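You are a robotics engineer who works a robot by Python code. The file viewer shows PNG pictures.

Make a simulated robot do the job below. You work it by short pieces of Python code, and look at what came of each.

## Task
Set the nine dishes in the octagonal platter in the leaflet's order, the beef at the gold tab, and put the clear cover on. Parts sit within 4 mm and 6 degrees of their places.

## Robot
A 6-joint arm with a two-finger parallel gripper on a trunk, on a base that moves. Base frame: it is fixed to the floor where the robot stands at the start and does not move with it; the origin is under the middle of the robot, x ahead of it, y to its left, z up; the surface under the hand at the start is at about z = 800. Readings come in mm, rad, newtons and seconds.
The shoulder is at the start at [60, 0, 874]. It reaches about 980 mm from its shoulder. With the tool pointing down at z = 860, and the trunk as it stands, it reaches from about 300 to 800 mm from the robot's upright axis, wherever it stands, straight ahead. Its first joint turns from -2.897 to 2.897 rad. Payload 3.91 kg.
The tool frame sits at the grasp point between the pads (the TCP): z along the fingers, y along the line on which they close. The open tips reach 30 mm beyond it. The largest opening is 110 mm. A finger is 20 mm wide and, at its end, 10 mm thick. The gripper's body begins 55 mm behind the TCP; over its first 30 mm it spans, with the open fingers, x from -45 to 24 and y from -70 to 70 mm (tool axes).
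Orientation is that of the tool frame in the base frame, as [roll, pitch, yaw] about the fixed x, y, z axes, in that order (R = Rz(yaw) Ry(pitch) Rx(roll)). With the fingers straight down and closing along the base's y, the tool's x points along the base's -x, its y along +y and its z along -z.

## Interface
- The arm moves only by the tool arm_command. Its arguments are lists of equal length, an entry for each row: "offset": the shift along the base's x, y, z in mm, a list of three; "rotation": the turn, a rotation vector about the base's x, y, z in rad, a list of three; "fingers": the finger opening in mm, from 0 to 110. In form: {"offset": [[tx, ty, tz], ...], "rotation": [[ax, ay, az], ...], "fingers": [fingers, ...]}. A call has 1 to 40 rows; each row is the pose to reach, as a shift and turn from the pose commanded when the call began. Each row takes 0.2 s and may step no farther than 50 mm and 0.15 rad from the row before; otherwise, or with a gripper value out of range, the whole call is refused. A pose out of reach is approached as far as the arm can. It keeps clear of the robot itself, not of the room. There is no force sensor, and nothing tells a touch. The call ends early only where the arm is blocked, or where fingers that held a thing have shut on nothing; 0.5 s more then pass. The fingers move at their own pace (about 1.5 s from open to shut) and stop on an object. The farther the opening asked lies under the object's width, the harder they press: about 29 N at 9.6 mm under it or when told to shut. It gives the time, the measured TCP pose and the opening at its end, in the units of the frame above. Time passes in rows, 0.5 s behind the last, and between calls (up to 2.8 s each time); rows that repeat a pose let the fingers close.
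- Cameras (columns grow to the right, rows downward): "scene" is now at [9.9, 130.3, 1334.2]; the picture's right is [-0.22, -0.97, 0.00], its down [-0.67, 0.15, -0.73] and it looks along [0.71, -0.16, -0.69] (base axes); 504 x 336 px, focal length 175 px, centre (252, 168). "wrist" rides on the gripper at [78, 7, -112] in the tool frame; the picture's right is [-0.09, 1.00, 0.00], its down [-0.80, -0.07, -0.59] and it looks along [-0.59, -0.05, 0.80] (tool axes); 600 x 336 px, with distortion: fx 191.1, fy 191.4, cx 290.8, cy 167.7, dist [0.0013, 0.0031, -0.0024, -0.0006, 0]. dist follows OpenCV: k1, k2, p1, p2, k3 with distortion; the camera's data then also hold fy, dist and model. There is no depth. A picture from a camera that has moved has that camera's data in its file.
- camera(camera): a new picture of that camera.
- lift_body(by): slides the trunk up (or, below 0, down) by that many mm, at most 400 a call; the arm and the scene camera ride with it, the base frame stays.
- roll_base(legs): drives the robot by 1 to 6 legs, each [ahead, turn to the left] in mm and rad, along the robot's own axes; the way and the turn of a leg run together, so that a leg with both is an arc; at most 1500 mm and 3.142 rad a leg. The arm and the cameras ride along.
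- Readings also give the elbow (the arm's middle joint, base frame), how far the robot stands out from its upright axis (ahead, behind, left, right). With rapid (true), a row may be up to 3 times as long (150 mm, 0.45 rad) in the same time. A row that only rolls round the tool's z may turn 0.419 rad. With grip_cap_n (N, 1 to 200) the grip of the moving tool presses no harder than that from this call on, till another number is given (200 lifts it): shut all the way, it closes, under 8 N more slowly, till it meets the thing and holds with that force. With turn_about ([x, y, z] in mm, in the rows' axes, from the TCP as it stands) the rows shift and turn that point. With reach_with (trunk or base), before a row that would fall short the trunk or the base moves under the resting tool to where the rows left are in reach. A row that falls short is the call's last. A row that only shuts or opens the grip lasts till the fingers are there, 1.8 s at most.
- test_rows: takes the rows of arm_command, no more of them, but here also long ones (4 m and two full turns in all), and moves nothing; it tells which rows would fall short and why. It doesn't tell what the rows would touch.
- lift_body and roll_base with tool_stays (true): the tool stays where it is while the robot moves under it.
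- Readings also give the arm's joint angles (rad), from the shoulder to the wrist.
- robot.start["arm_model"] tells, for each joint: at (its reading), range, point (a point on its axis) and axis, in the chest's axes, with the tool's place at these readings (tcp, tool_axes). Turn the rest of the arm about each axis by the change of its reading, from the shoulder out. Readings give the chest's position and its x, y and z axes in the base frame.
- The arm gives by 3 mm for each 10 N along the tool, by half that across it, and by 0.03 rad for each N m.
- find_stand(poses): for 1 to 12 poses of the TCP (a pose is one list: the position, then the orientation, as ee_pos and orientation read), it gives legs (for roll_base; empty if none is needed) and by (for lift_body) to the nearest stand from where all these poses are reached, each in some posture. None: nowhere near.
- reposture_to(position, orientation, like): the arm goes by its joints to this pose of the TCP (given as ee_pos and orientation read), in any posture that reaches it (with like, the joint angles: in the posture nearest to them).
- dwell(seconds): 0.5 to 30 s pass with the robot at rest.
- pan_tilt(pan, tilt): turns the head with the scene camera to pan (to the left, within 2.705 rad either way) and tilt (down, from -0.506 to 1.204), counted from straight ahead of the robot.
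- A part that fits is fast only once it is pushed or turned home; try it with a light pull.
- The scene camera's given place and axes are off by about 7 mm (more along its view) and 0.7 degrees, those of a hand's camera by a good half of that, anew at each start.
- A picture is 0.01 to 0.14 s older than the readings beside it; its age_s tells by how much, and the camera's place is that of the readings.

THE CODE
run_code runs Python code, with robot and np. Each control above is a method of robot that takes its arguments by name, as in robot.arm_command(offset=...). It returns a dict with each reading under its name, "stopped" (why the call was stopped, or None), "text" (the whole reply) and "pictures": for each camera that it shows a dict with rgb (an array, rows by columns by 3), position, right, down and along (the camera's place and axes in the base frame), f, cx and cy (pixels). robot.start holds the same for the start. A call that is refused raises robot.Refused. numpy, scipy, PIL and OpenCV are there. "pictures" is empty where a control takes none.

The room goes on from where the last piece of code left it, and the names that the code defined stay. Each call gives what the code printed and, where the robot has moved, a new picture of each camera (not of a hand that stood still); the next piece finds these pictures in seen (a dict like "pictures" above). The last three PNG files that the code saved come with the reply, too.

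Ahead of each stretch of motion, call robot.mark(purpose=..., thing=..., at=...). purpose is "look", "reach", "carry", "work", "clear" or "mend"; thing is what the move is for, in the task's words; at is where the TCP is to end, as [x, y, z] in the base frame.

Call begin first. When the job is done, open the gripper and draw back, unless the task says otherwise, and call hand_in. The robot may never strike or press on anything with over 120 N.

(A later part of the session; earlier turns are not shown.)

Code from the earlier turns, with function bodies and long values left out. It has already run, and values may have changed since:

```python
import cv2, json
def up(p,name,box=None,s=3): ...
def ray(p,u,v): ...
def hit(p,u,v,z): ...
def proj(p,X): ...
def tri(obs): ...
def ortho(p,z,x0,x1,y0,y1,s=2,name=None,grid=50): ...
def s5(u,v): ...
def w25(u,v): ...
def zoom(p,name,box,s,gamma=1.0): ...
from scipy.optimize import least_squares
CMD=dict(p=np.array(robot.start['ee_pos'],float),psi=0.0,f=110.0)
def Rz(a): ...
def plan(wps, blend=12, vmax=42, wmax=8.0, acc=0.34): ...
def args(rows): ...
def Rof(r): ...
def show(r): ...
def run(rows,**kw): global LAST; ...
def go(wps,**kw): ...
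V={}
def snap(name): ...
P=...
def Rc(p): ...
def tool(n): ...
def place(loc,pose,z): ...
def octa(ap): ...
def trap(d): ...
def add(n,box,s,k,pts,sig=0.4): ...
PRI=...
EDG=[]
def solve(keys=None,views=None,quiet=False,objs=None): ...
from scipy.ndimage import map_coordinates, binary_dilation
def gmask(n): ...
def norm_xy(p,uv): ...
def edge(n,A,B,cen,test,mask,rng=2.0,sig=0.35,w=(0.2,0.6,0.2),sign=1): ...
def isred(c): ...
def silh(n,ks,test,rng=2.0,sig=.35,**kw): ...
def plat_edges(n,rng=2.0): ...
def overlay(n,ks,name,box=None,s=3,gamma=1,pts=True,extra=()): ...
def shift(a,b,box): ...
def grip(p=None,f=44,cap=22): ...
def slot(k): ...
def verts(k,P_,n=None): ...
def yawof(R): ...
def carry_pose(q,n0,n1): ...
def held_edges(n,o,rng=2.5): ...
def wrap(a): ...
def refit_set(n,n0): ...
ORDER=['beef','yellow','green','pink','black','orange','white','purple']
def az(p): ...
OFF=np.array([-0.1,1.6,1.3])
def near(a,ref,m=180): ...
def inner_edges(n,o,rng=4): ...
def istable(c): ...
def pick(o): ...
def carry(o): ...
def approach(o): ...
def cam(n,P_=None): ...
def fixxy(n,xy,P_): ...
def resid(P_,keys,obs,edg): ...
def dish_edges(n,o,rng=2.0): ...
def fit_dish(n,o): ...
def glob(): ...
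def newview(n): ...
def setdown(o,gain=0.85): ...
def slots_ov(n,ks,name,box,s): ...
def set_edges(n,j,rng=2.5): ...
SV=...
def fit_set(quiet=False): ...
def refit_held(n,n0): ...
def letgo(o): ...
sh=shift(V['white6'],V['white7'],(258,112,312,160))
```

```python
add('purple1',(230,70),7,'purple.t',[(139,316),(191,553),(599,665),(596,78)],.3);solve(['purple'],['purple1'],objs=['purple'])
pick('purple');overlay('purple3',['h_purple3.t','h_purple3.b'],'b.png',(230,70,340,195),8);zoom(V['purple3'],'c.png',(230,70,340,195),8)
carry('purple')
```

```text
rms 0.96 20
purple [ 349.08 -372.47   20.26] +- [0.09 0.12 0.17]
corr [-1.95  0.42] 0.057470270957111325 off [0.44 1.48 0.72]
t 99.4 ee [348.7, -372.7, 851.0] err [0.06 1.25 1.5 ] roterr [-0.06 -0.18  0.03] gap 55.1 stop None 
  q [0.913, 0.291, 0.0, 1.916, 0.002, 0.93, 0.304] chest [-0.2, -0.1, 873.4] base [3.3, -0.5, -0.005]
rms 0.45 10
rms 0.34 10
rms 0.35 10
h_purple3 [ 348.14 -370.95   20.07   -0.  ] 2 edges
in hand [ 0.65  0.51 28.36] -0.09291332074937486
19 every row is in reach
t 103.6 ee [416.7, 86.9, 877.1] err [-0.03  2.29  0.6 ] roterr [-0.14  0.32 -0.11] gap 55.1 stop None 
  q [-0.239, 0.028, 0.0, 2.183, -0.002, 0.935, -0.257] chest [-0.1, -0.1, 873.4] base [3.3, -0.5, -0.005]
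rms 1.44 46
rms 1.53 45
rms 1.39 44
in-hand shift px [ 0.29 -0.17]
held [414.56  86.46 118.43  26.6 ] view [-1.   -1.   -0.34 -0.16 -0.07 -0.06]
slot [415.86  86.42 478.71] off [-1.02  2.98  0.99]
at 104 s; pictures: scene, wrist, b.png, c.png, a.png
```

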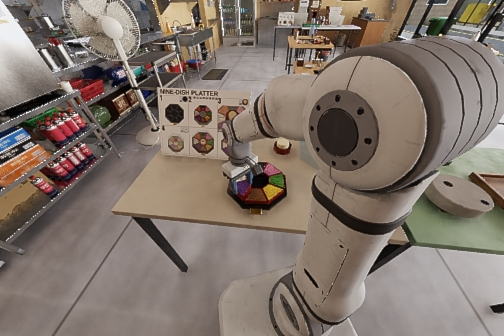

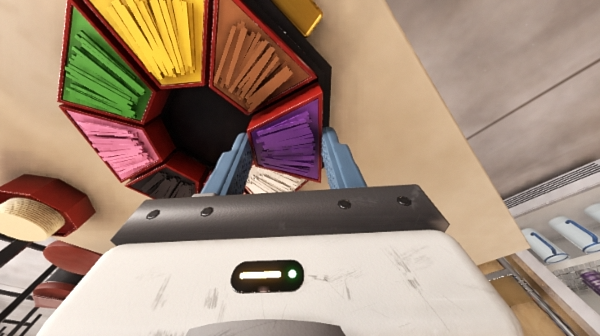

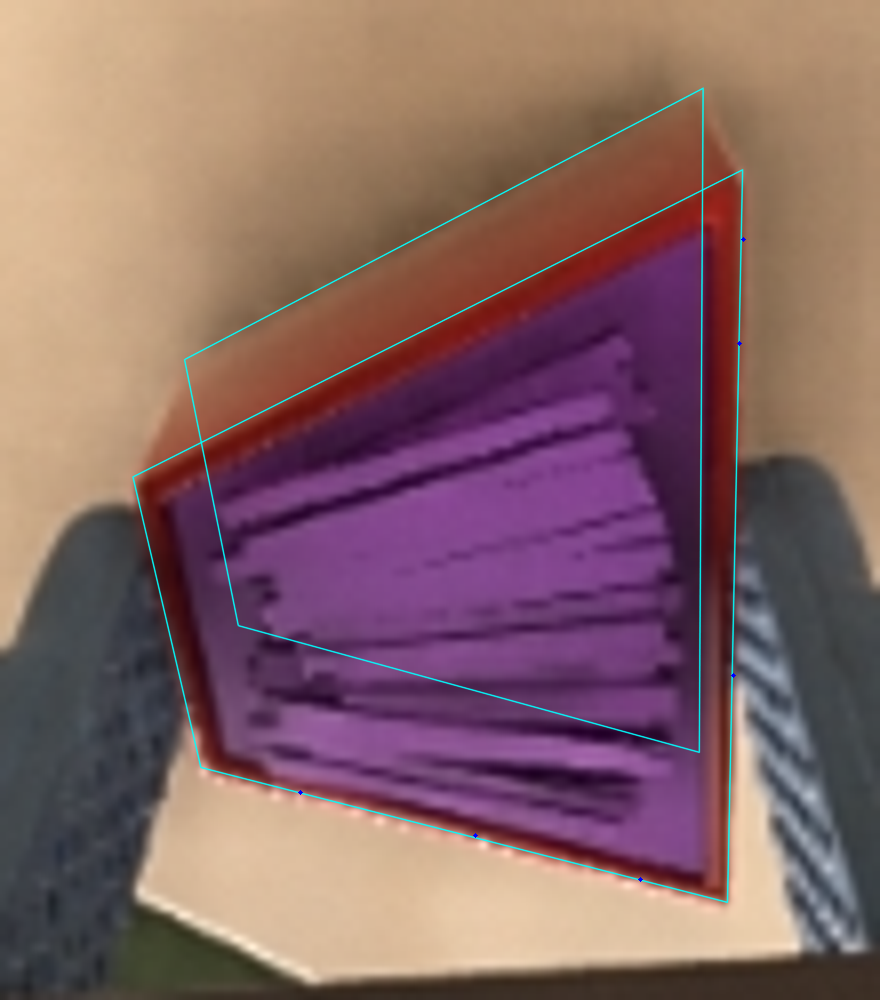

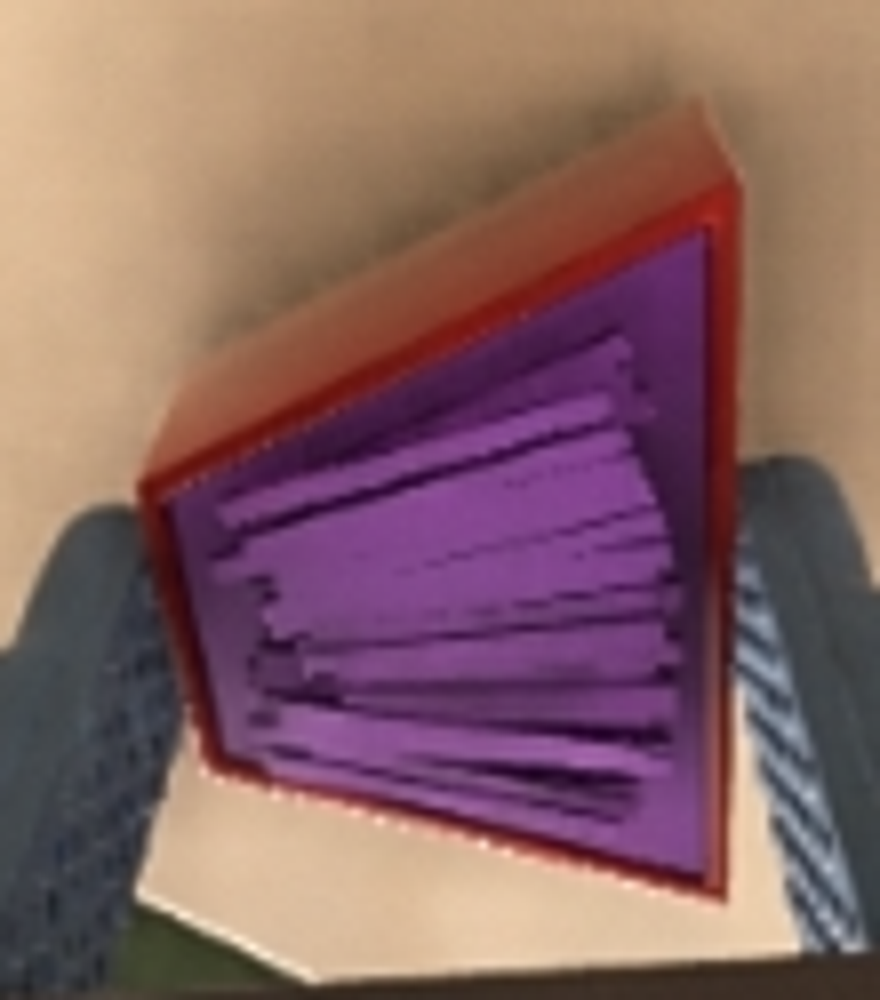

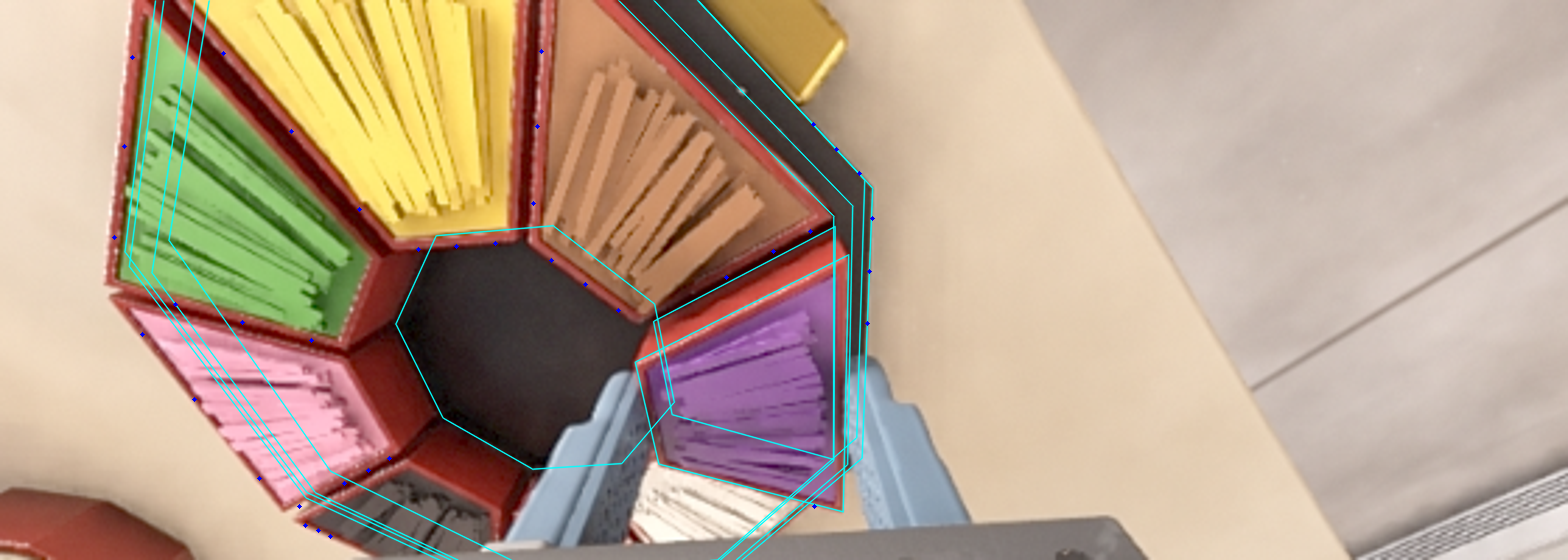

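```python
P['h_purple4'][:2]+=[0.44,0.24]
def letgo(o):
    k=ORDER.index(o);s=slot(k)
    robot.mark(purpose='clear',thing=o+' dish',at=CMD['p'].tolist())
    run(np.array([np.r_[CMD['p'],CMD['psi'],68]]))
    n=o+'7';newview(n);SV[n]=k+1;fit_set(True)
    slots_ov(n,range(k+1),'b.png',(20,0,400,220),4)
setdown('purple')
zoom(V['purple4'],'a.png',(0,160,120,260),9,.8);zoom(V['black4'],'c.png',(385,155,485,245),9,.8);
```

```text
corr [ 0.86 -0.28] 0.2820411953759958
t 104.9 ee [417.5, 86.4, 858.9] err [0.04 2.03 1.9 ] roterr [-0.03  0.12  0.11] gap 55.1 stop None 
  q [-0.237, 0.054, 0.0, 2.208, 0.0, 0.881, -0.269] chest [-0.3, -0.2, 873.5] base [3.3, -0.5, -0.005]
rms 1.31 41
rms 1.5 45
rms 1.52 45
in-hand shift px [0.49 0.3 ]
held [415.26  86.1  118.88  10.16] view [-0.04 -0.13 -2.07 -0.24 -0.08 -0.01]
rest [-0.61 -0.31] 10.156308509298356
t 105.4 ee [417.6, 86.4, 858.6] err [0.14 2.03 1.6 ] roterr [0.07 0.17 0.11] gap 68.5 stop None 
  q [-0.237, 0.054, 0.0, 2.21, 0.0, 0.881, -0.271] chest [-0.1, -0.1, 873.4] base [3.3, -0.5, -0.005]
rms 1.76 654
rms 1.25 648
beef radial,tang [0.82 0.88] ang 0.09 z 8.82
yellow radial,tang [ 0.67 -0.77] ang -0.09 z 8.97
green radial,tang [-0.14  0.04] ang 0.59 z 9.04
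pink radial,tang [-0.43 -0.56] ang 0.41 z 9.09
black radial,tang [ 0.07 -0.83] ang -0.15 z 9.51
orange radial,tang [ 0.49 -0.86] ang -0.25 z 9.85
white radial,tang [-0.57  1.99] ang -0.05 z 11.15
purple radial,tang [-0.41  1.13] ang 0.60 z 10.68
at 105 s; pictures: scene, wrist, b.png, a.png, c.png
```

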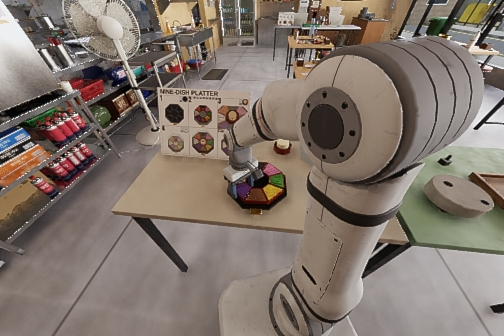

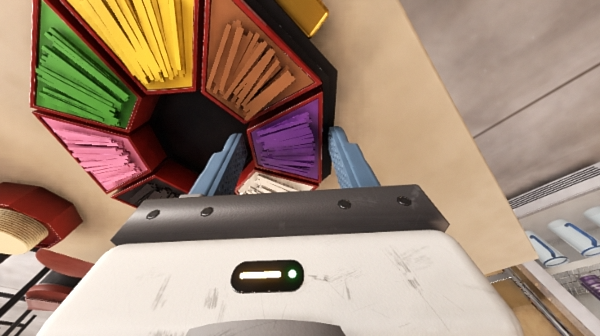

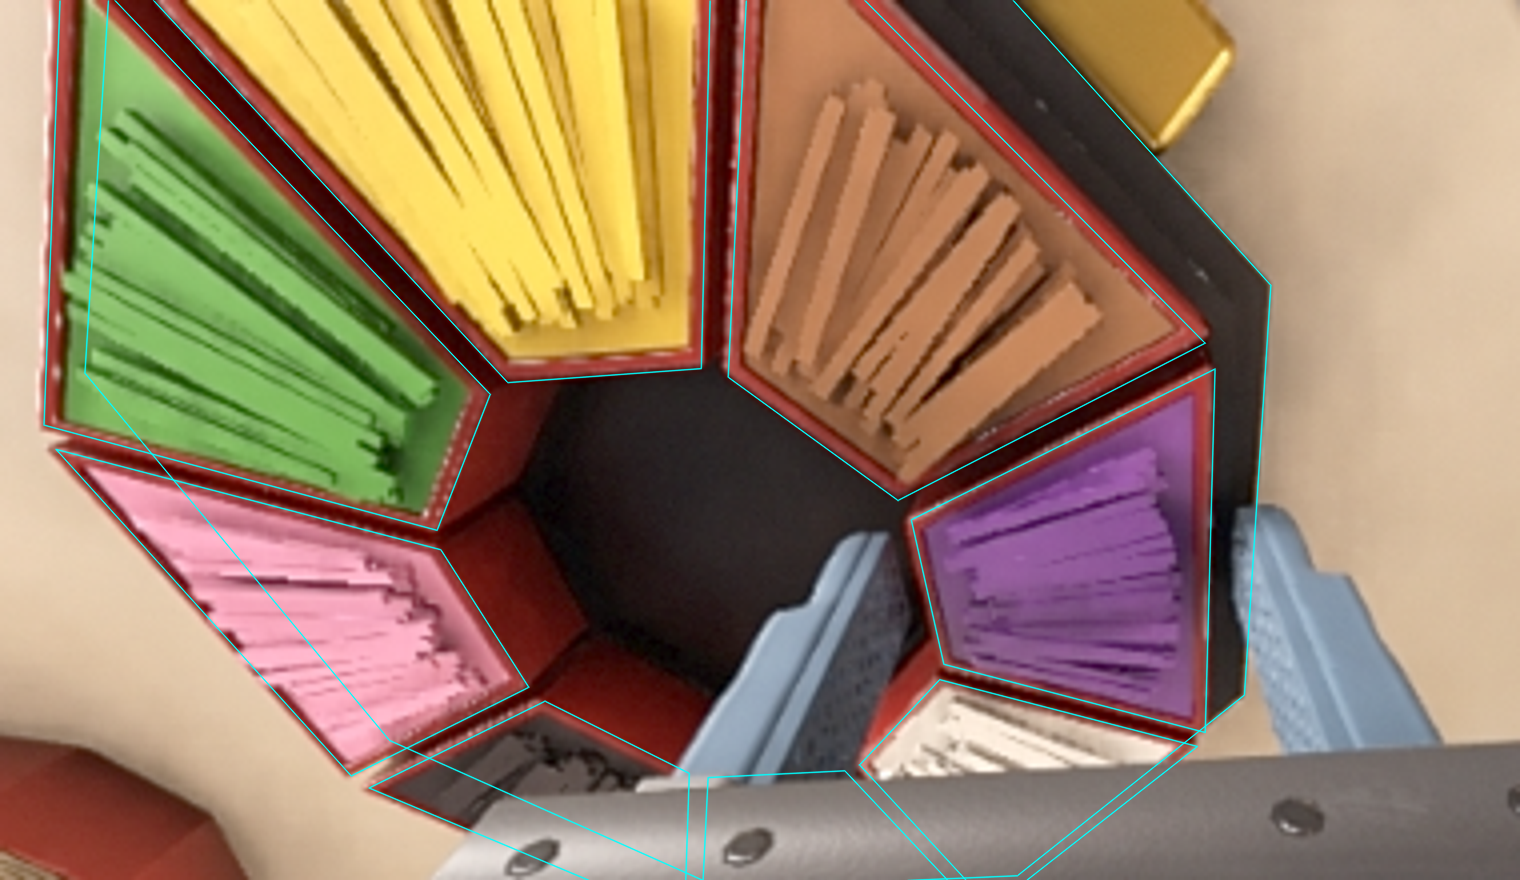

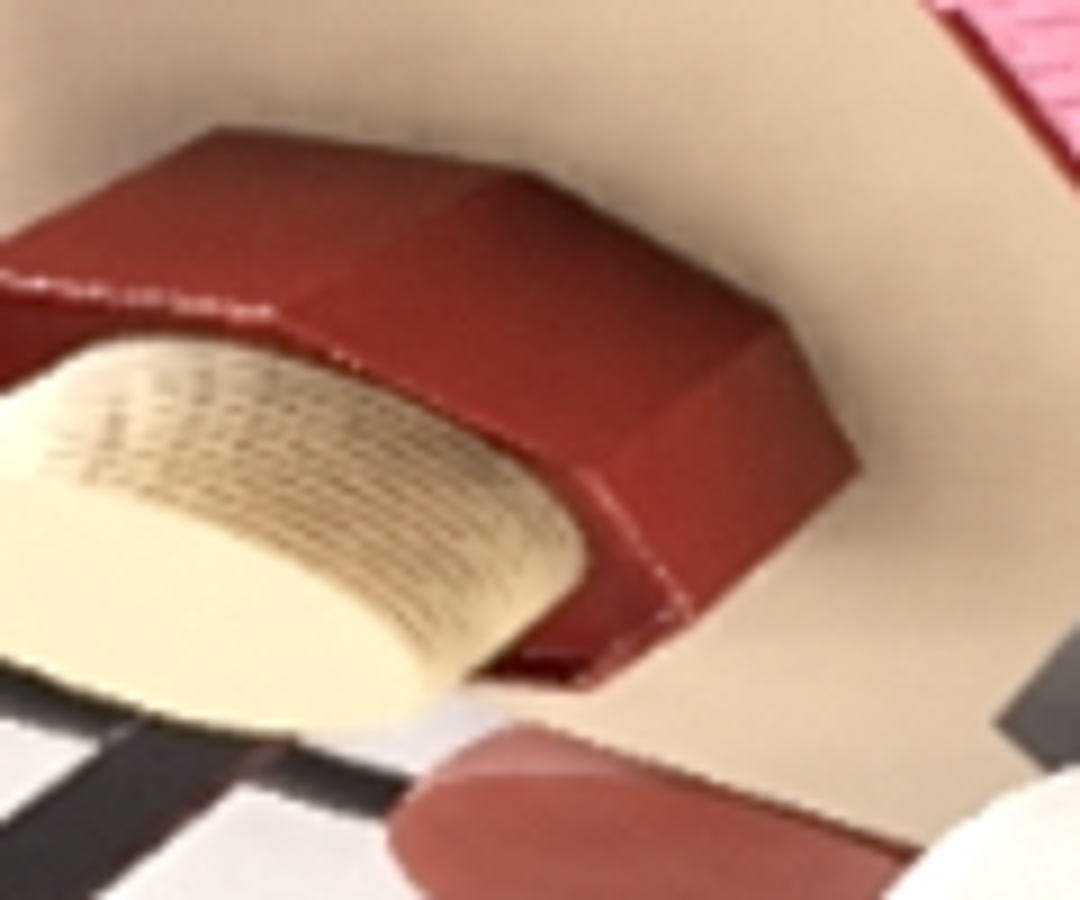

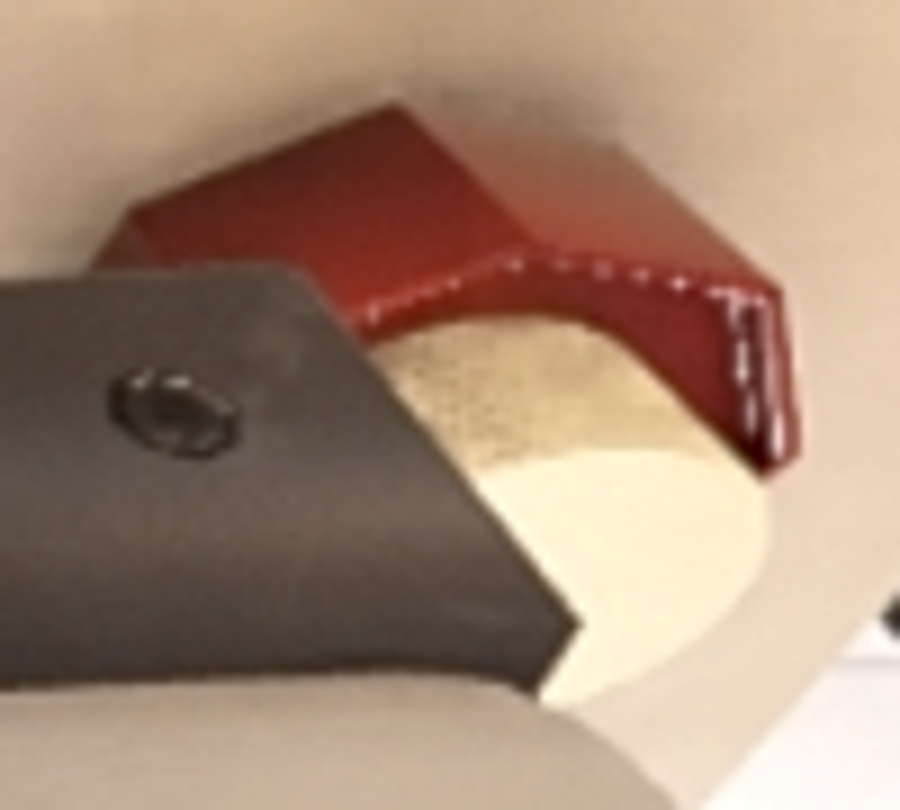

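```python
_v2=verts
def circ(r,n=32): a=np.arange(n)*2*np.pi/n;return np.stack([np.cos(a),np.sin(a)],1)*r
def verts(k,P_,n=None):
    o,l=k.split('.')
    if o.startswith('cen'):
        q=P_[o];d=P_['cend'];z=P_['zt'][0]+(q[3] if len(q)>3 else 0)
        if l=='s': return place(circ(P_['stk'][0]),q[:3],z+P_['stk'][1])
        return place(octa(d[0]),q[:3],z+(d[1] if l=='t' else 0))
    return _v2(k,P_,n)
c=cam('purple4');B=np.array([hit(c,u/9,160+v/9,P['zt'][0]) for u,v in[(215,127),(525,168),(780,315),(864,466)]]);print(B)
d=np.diff(B,axis=0);print(np.linalg.norm(d,axis=1),np.degrees(np.arctan2(d[:,1],d[:,0])))
d=B[3]-B[0];a=np.degrees(np.arctan2(d[1],d[0]));m=(B[0]+B[3])/2;e=m-(B[1]+B[2])/2;e/=np.linalg.norm(e)
P['cen']=np.r_[(m+17*e)[:2],a];P['cend']=np.array([41.,30]);P['stk']=np.array([28.,48]);print(P['cen'])
add('purple4',(0,160),9,'cen.b',[(215,127),(525,168),(780,315),(864,466)],.5);add('purple4',(0,160),9,'cen.t',[(285,305),(600,465),(697,620),(592,690)],.6)
add('black4',(385,155),9,'cen.b',[(130,210),(398,100),(617,145)],.5);add('black4',(385,155),9,'cen.t',[(530,240),(782,288),(803,462)],.6)
add('beef4',(430,130),6,'cen.b',[(752,142),(525,218),(390,340),(390,435)],.5);add('beef4',(430,130),6,'cen.t',[(935,230),(505,430),(508,535)],.6)
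add('pink4',(20,0),2.8,'cen.b',[(340,470),(428,481),(487,532)],.7);add('pink4',(20,0),2.8,'cen.t',[(248,549)],.7)
solve(['cen','cend'],objs=['cen'])
SP=[('purple4',(0,160),9,[(100,485),(250,548),(370,622),(425,680),(330,735),(200,722),(60,682)]),('black4',(385,155),9,[(520,462),(650,449),(740,470),(770,530),(720,605),(620,678)]),('beef4',(430,130),6,[(850,412),(750,468),(697,530),(740,571),(850,556),(950,512),(980,370)])]
def f(x): return np.concatenate([[np.linalg.norm(hit(cam(n),b[0]+u/s,b[1]+v/s,P['zt'][0]+x[3])[:2]-x[:2])-x[2] for u,v in pts] for n,b,s,pts in SP])
r=least_squares(f,np.r_[P['cen'][:2],28,48]);print(r.x,r.fun.std());P['stk']=r.x[2:]
overlay('purple4',['cen.t','cen.b','cen.s'],'a.png',(0,160,120,260),7)
overlay('s_purple1',['cen.t','cen.b','cen.s','cov.t','cov.b'],'b.png',(215,120,365,220),8,.8,False)
```

```text
[[ 615.37 -182.88  802.42]
 [ 606.8  -146.71  802.42]
 [ 625.74 -119.41  802.42]
 [ 660.12 -112.97  802.42]]
[37.18 33.23 34.97] [103.33  55.24  10.6 ]
[ 651.72 -157.61   57.38]
rms 1.42 55
cen [ 649.19 -154.63   56.77] +- [0.24 0.28 0.31]
cend [41.05 29.01] +- [0.17 0.3 ]
[ 646.2  -149.04   26.28   49.37] 2.387561991846569
at 105 s; pictures: a.png, b.png
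```

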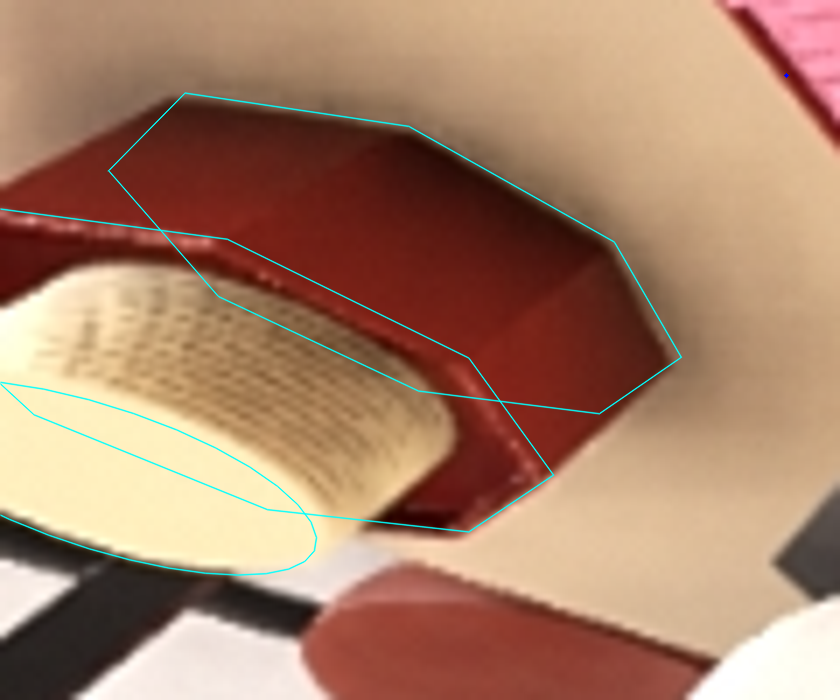

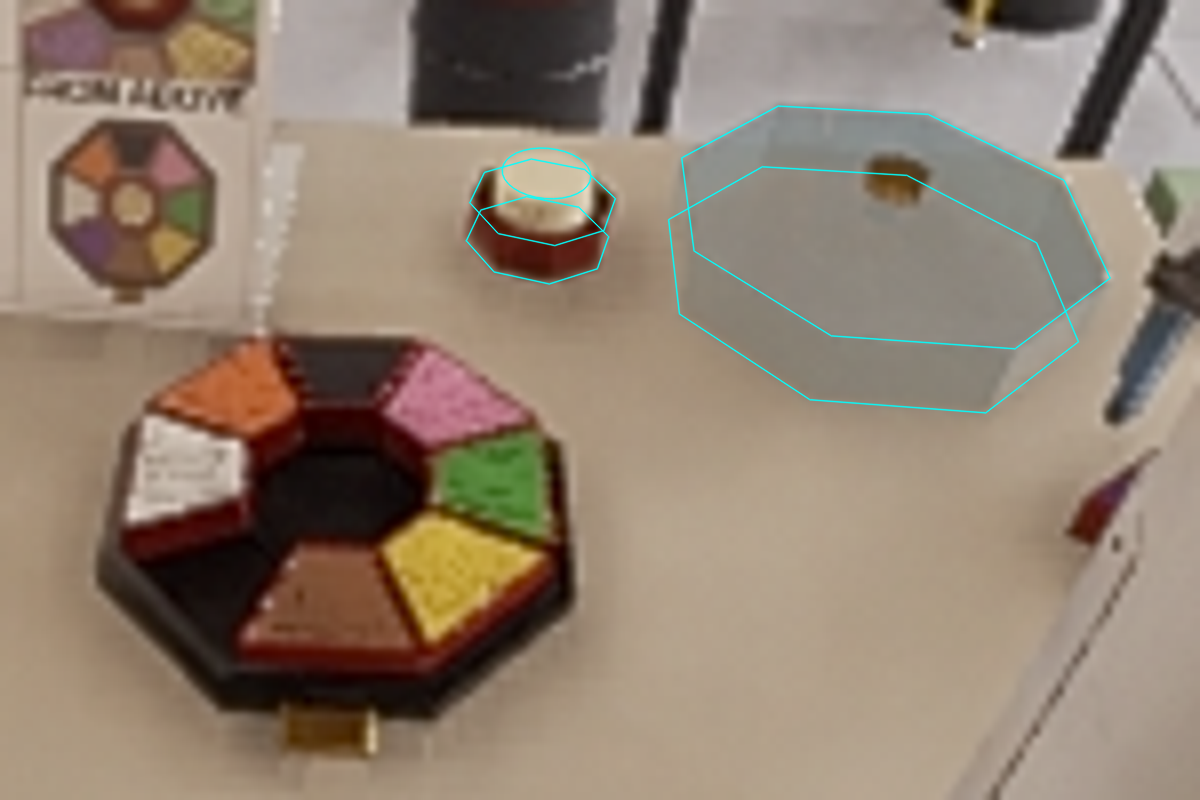

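```python
q=P['cen'];psi=near(q[2],CMD['psi']-17,45);xy=q[:2]-OFF[:2];print(psi)
rows=plan([(np.r_[CMD['p'][:2],893],CMD['psi'],CMD['f'],25),(np.r_[xy,912],psi,78),(np.r_[xy,895],psi,78,22)])
tr=robot.test_rows(**args(rows))['text'];print(len(rows),tr);assert 'every row' in tr
robot.mark(purpose='reach',thing='centre dish',at=[xy[0],xy[1],864]);run(rows)
newview('cen1')
def fit_cen(n,o,keys=None):
    for rng in(4.5,2.5,2):
        dish_edges(n,o,rng);EDG[:]=[e for e in EDG if not(e[0]==n and o+'.b'==e[1][0]==e[2][0])];solve(keys or [o],[n],True,objs=[o])
    print(o,P[o],len([e for e in EDG if e[0]==n and e[1][0].startswith(o)]),'edges')
fit_cen('cen1','cen')
overlay('cen1',['cen.t','cen.b','cen.s'],'a.png',(215,55,355,190),7);zoom(V['cen1'],'b.png',(215,55,355,190),7)
slots_ov('s_cen1',range(8),'c.png',(215,150,300,225),10)
```

```text
11.770795273092169
13 every row is in reach
t 108.5 ee [650.1, -153.6, 896.0] err [0.81 2.63 1.  ] roterr [-0.15 -0.03  0.07] gap 77.2 stop None 
  q [0.253, 0.571, 0.0, 1.344, -0.003, 1.225, -0.461] chest [-0.1, -0.1, 873.4] base [3.3, -0.5, -0.005]
rms 2.09 20
rms 1.9 20
rms 1.78 20
cen [ 650.07 -154.13   56.19] 7 edges
at 108 s; pictures: scene, wrist, a.png, b.png, c.png
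```

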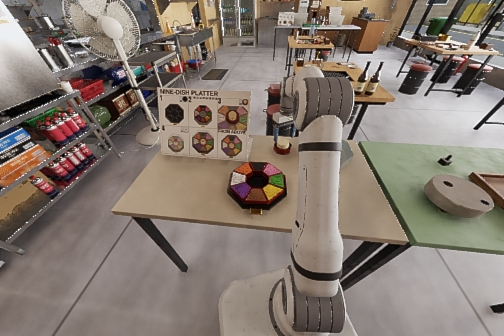

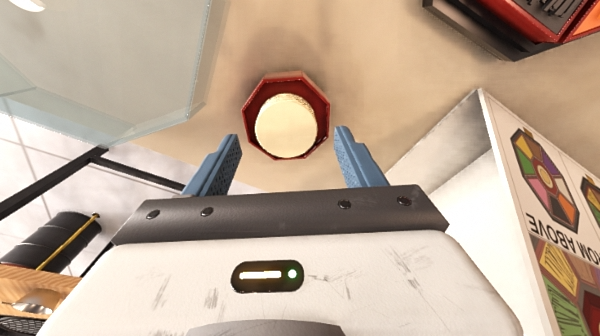

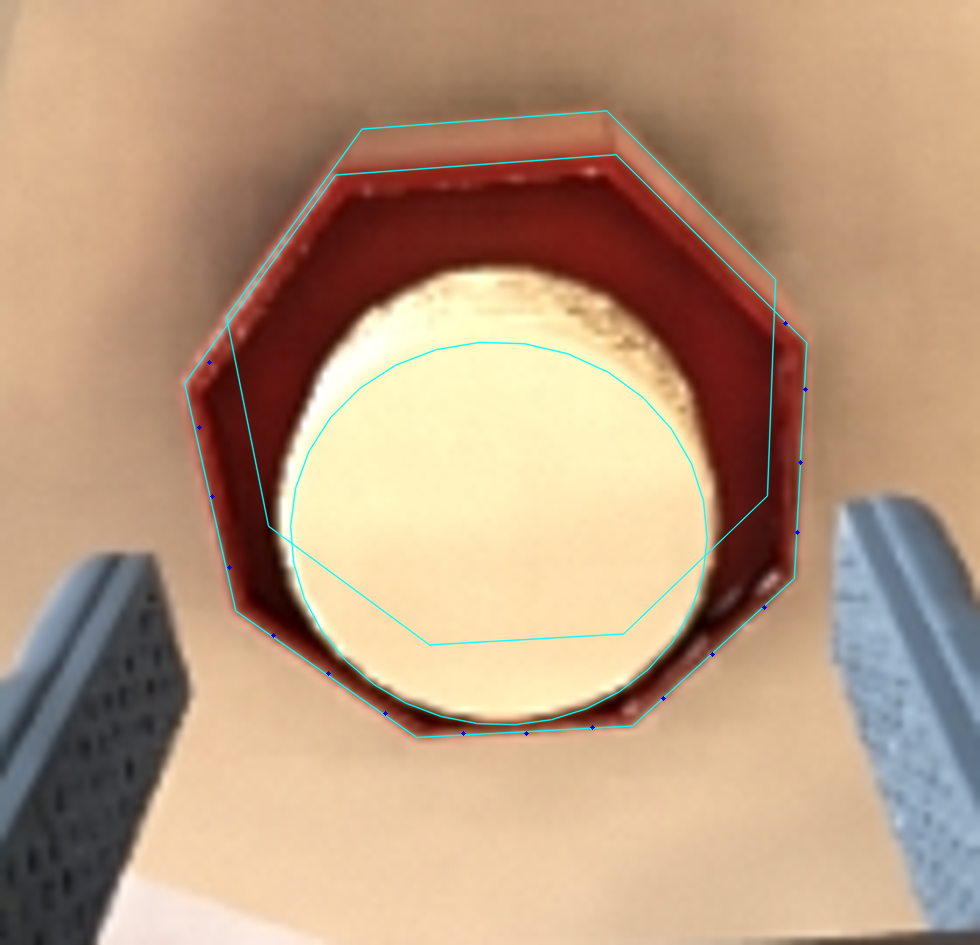

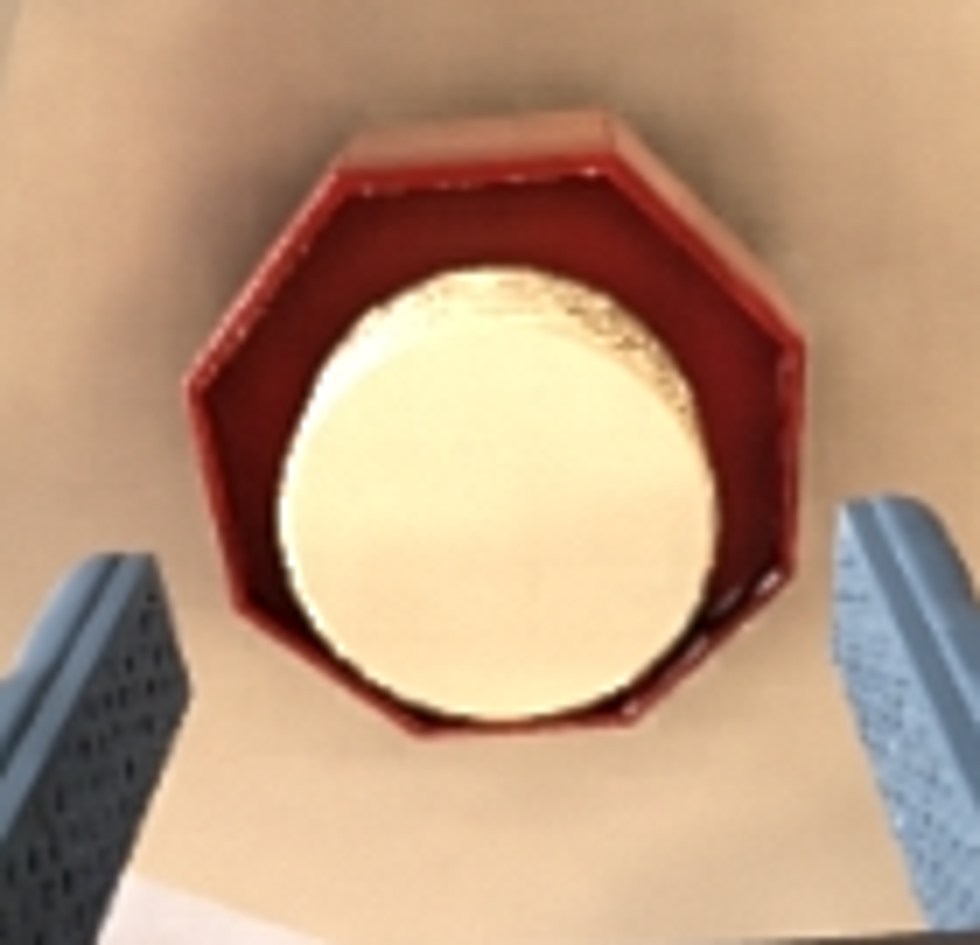

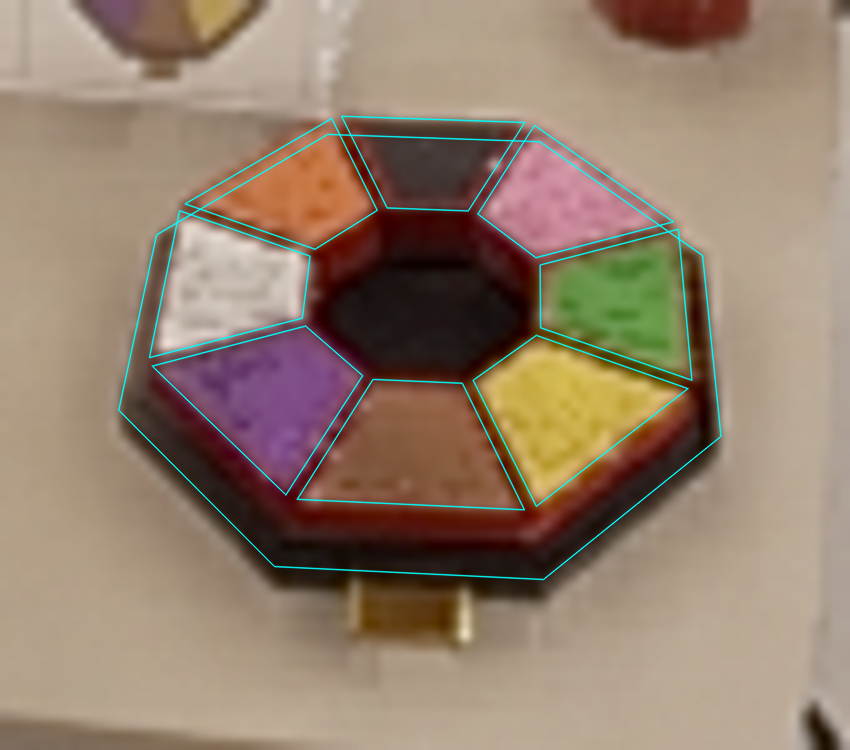

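```python
add('cen1',(215,55),7,'cen.t',[(183,383),(335,172),(616,151),(807,339),(795,576),(634,725),(415,740),(236,611)],.45)
solve(['cen','cend'],['cen1'],objs=['cen']) if False else solve(['cen'],['cen1'],objs=['cen'])
pts=[(279,520),(718,520),(500,720),(500,315),(340,657),(655,665)]
r=least_squares(lambda x:[np.linalg.norm(hit(cam('cen1'),215+u/7,55+v/7,P['zt'][0]+x[1])[:2]-P['cen'][:2])-x[0] for u,v in pts],[28,46]);print(r.x,r.fun);P['stk']=r.x
t,R=tool('cen1');q=P['cen'];psi=CMD['psi']+near(q[2]-yawof(R),0,45);xy=CMD['p'][:2]+q[:2]-t[:2];z=864.5;print(q[:2]-t[:2],psi,t-CMD['p'])
robot.mark(purpose='reach',thing='centre dish',at=[xy[0],xy[1],z])
rows=plan([(np.r_[xy,z+18],psi,73,20),(np.r_[xy,z],psi,69,20)])
r=run(np.vstack([rows,np.r_[xy,z,psi,44]]),grip_cap_n=22)
newview('cen3');P['cen3']=np.r_[q,0];PRI['cen3']=(P['cen3'].copy(),np.array([5,5,5,1.]));fit_cen('cen3','cen3')
t,R=tool('cen3');print('in hand',R.T@(np.r_[P['cen3'][:2],P['zt'][0]+P['cen3'][3]]-t),near(P['cen3'][2]-yawof(R),0,45))
overlay('cen3',['cen3.t','cen3.b','cen3.s'],'a.png',(215,65,355,200),7);zoom(V['cen3'],'b.png',(215,65,355,200),7);
```

```text
rms 1.41 36
cen [ 649.98 -154.15   56.32] +- [0.1  0.07 0.19]
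[28.16 45.75] [ 0.14 -0.15 -0.24 -0.03  0.22  0.07]
[ 0.08 -0.13] 11.288322580126788 [0.61 2.21 0.32]
t 110.7 ee [648.8, -154.1, 865.8] err [-0.57  2.26  1.3 ] roterr [-0.28  0.06  0.21] gap 55.2 stop None 
  q [0.255, 0.593, 0.0, 1.389, -0.003, 1.159, -0.454] chest [-0.1, -0.1, 873.4] base [3.3, -0.5, -0.005]
rms 2.71 15
rms 2.86 15
rms 2.49 16
cen3 [ 650.05 -154.54   56.18   -1.73] 7 edges
in hand [-0.95  0.52 64.22] -0.13843033129184334
at 111 s; pictures: scene, wrist, a.png, b.png
```

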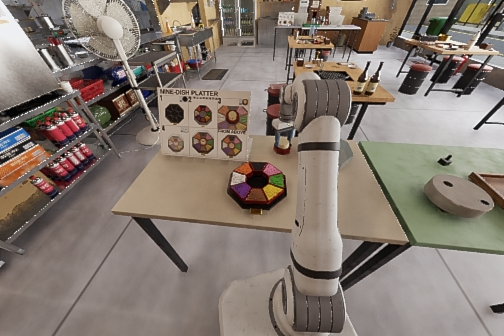

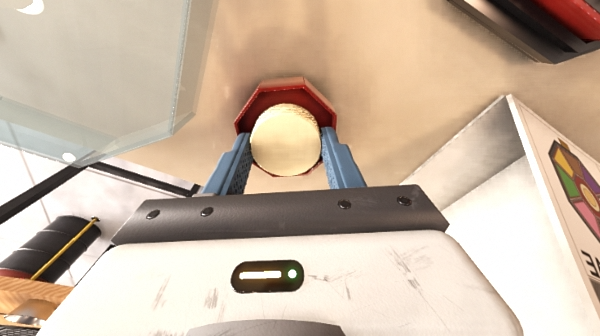

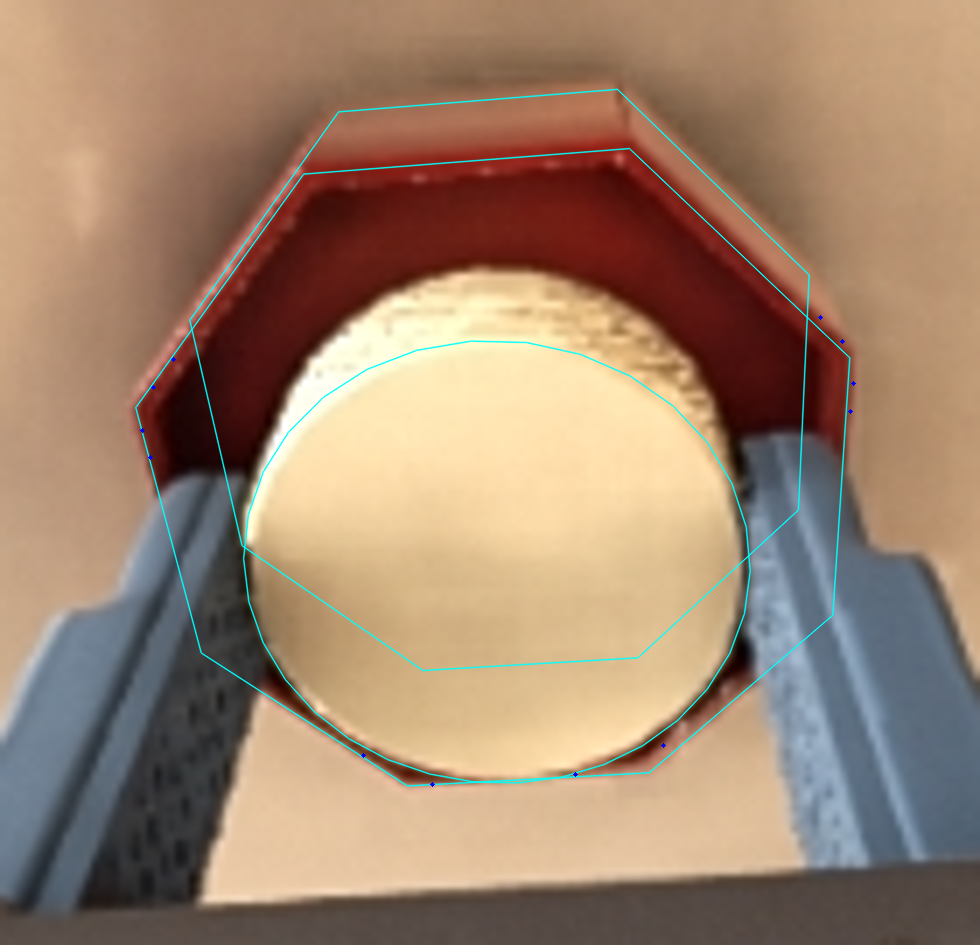

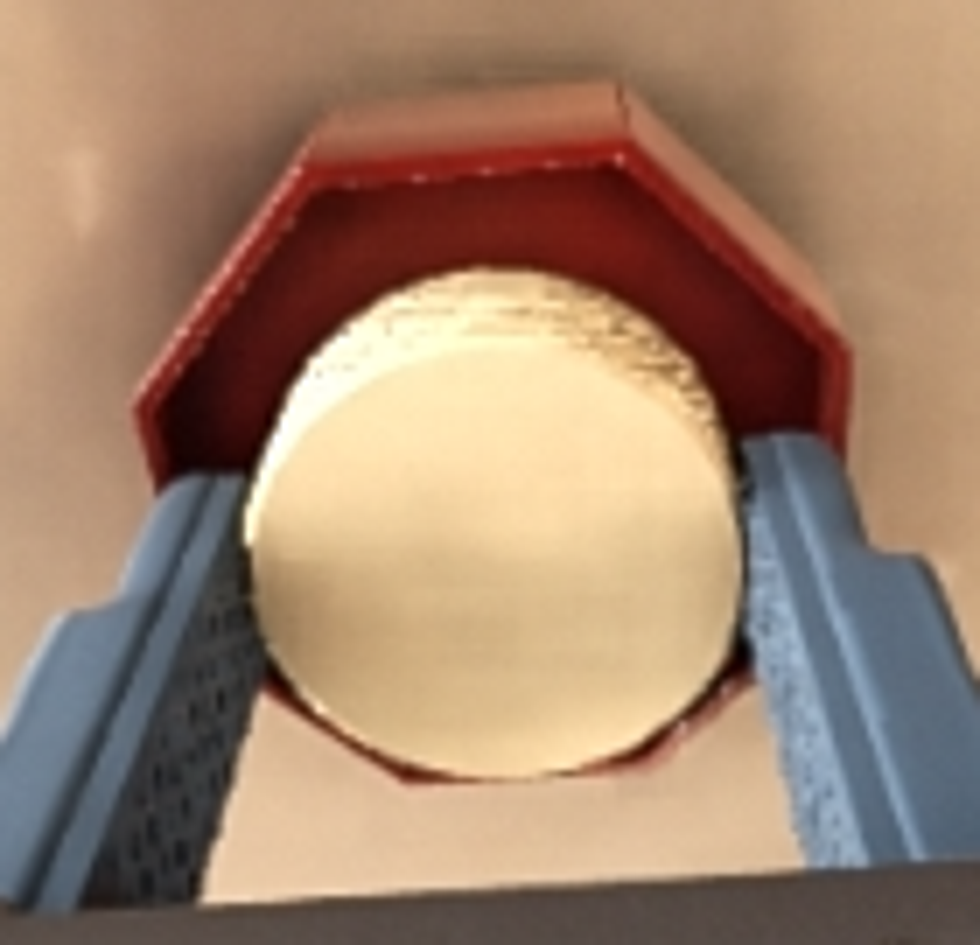

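```python
add('cen3',(215,65),7,'cen3.t',[(133,405),(303,168),(632,141),(855,350),(650,771),(407,786)],.4)
PRI['cen3']=(np.r_[P['cen3'][:3],0],np.array([5,5,5,.5]));PRI['cend']=(np.array([40.8,29.3]),np.array([1,.3]))
solve(['cen','cen3','cend'],['cen1','cen3'],objs=['cen','cen3'])
q=P['cen3'];t,R=tool('cen3');print('in hand',R.T@(np.r_[q[:2],P['zt'][0]+q[3]]-t))
psi=CMD['psi']+near(P['plat'][2]-q[2],15,45);xy=P['plat'][:2]-Rz(psi-CMD['psi'])[:2,:2]@(q[:2]-t[:2])-np.array([-0.3,1.8]);print(psi,xy)
robot.mark(purpose='carry',thing='centre dish',at=[xy[0],xy[1],872])
go([(CMD['p']+[0,0,30],CMD['psi'],44,25)]);newview('cenL')
sh=shift(V['cen3'],V['cenL'],(252,86,318,112));print(sh)
zoom(V['cenL'],'b.png',(215,65,355,200),5)
assert np.abs(sh).max()<2
go([(np.r_[CMD['p'][:2]*.85+xy*.15,925],CMD['psi']+2,44,35),(np.r_[xy,928],psi,44),(np.r_[xy,908],psi,44,18)])
newview('cen4');SV['cen4']=8;fit_set(True);print(P['v_cen4'])
slots_ov('cen4',range(8),'a.png',(150,0,430,200),5)
```

```text
rms 1.71 66
cen [ 649.96 -154.13   56.3 ] +- [0.17 0.07 0.2 ]
cen3 [ 649.17 -154.56   56.24   -0.84] +- [0.26 0.1  0.19 0.36]
cend [40.87 29.27] +- [0.1 0.3]
in hand [-0.08  0.67 63.33]
28.75653457412173 [451.48  20.19]
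t 111.9 ee [651.3, -155.0, 893.8] err [ 1.93  1.36 -0.7 ] roterr [-0.17  0.08  0.2 ] gap 55.2 stop None 
  q [0.257, 0.572, 0.0, 1.344, -0.003, 1.225, -0.456] chest [0.1, -0.1, 873.4] base [3.3, -0.5, -0.005]
[-0.12  0.02]
t 114.3 ee [452.4, 22.6, 908.9] err [0.92 2.41 0.9 ] roterr [ 0.13  0.07 -0.19] gap 55.2 stop None 
  q [-0.054, 0.045, 0.0, 2.061, 0.003, 1.035, -0.447] chest [-0.1, -0.1, 873.4] base [3.3, -0.5, -0.005]
rms 1.84 703
rms 1.31 700
beef radial,tang [0.8  0.88] ang 0.10 z 8.86
yellow radial,tang [ 0.65 -0.79] ang -0.10 z 9.02
green radial,tang [-0.14  0.01] ang 0.56 z 9.08
pink radial,tang [-0.49 -0.58] ang 0.38 z 9.08
black radial,tang [ 0.04 -0.77] ang -0.16 z 9.54
orange radial,tang [ 0.5  -0.79] ang -0.25 z 9.86
white radial,tang [-0.75  0.83] ang 0.11 z 9.55
purple radial,tang [-0.38  0.82] ang 0.54 z 10.75
[-0.53 -2.48 -1.17 -0.58 -0.04 -0.1 ]
at 114 s; pictures: scene, wrist, b.png, a.png
```

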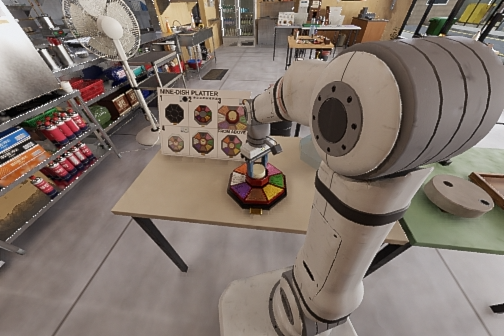

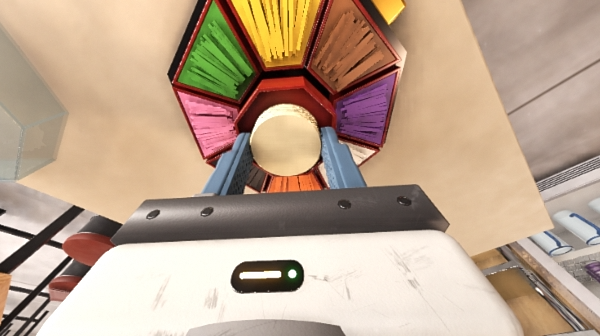

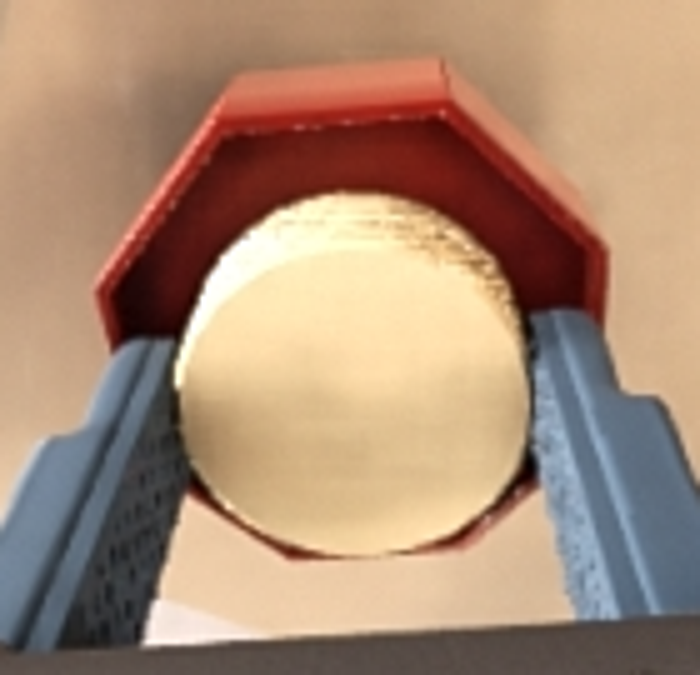

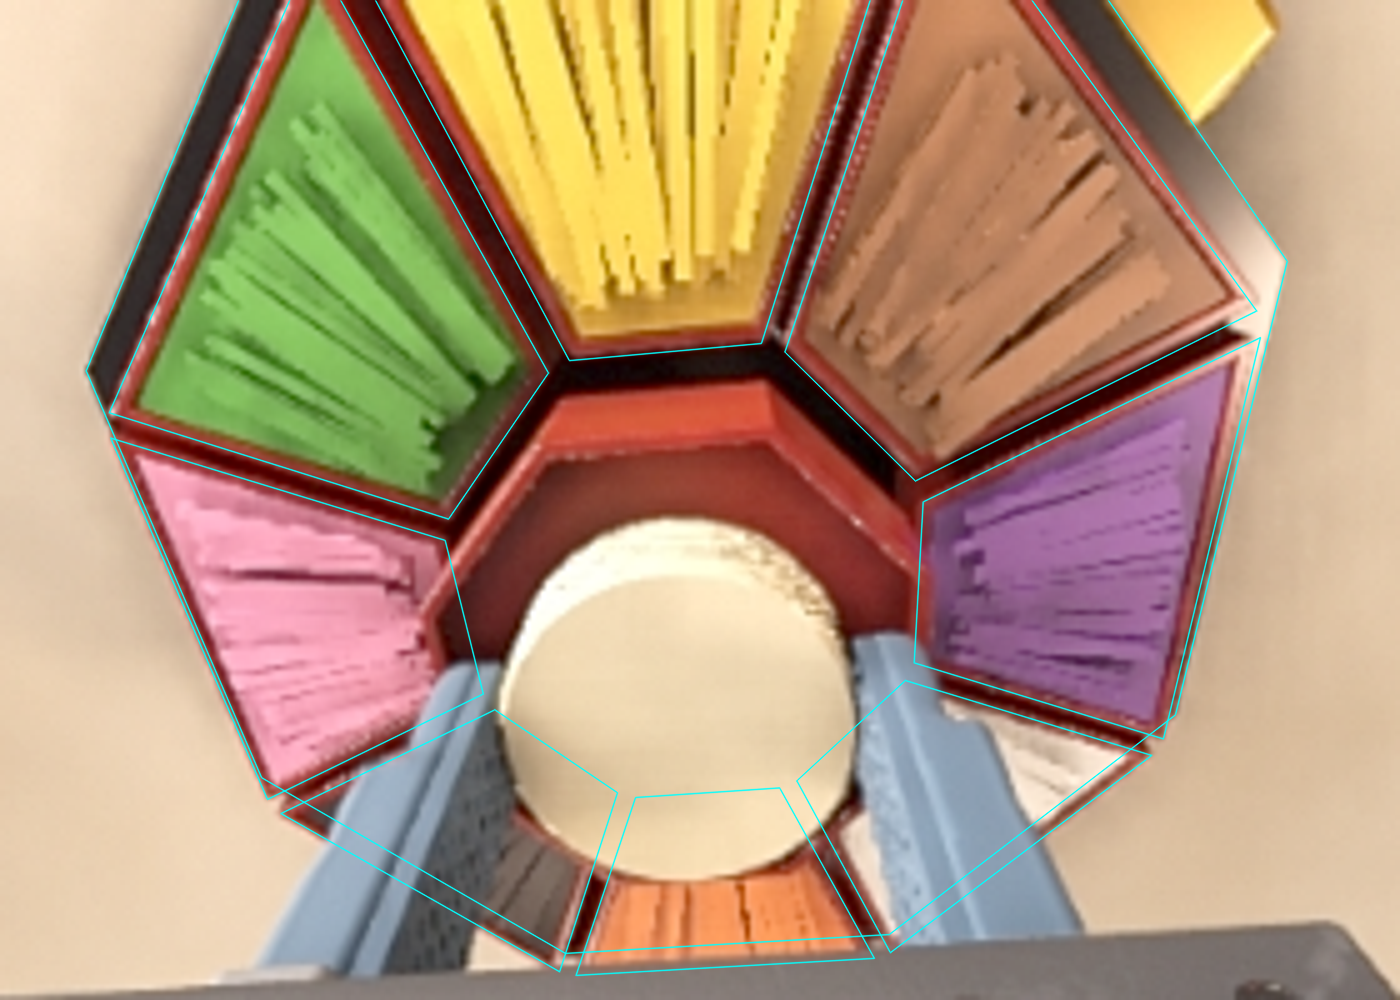

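```python
_gm=gmask
def gmask(n):
    m=_gm(n)
    if n in('cen4','cen5'):
        uv=proj(cam('cen3'),np.concatenate([verts('cen3.'+l,P) for l in 'tbs']));k=np.zeros(m.shape,np.uint8);cv2.fillConvexPoly(k,cv2.convexHull(uv.round().astype(np.int32)),1);m=m|binary_dilation(k>0,iterations=2)
    return m
def ride(q,n0,n,h=20):
    c0,c1=cam(n0),cam(n);A0=np.stack([c0['right'],c0['down'],c0['along']],1);A1=np.stack([c1['right'],c1['down'],c1['along']],1);D=A1@A0.T
    Y=c1['position']+D@(np.r_[q[:2],P['zt'][0]+q[3]+h]-c0['position'])
    return np.r_[Y[:2],q[2]+np.degrees(np.arctan2(D[1,0],D[0,0])),Y[2]-P['zt'][0]-h]
SS=['h_S%d'%j for j in range(8)]
def fit_view(n):
    P['v_'+n]=np.zeros(6)
    for rng in(2.5,2,1.5):
        plat_edges(n,rng)
        for j in range(8): set_edges(n,j,rng)
        solve(['v_'+n],[n],True,objs=['plat']+SS)
    print(P['v_'+n])
print(ride(P['cen3'],'cen3','cen4'));P['v_cen4']=np.zeros(6);print('raw',ride(P['cen3'],'cen3','cen4'))
fit_view('cen4');P['cen4']=ride(P['cen3'],'cen3','cen4');print(P['cen4'],P['plat'],shift(V['cen3'],V['cen4'],(258,88,312,112)))
overlay('cen4',['plat.ft','cen4.t','cen4.b']+[s+'.t' for s in SS],'a.png',(150,0,430,200),5,.7)
```

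```text
[451.47  22.11  73.53  44.29]
raw [452.24  23.2   73.48  44.05]
rms 2.07 51
rms 1.75 53
rms 1.47 52
[-0.59 -2.44 -1.14 -0.56 -0.03 -0.08]
[451.48  22.08  73.52  44.27] [450.98  22.3  163.71] [ 0.31 -0.08]
at 114 s; pictures: a.png
```

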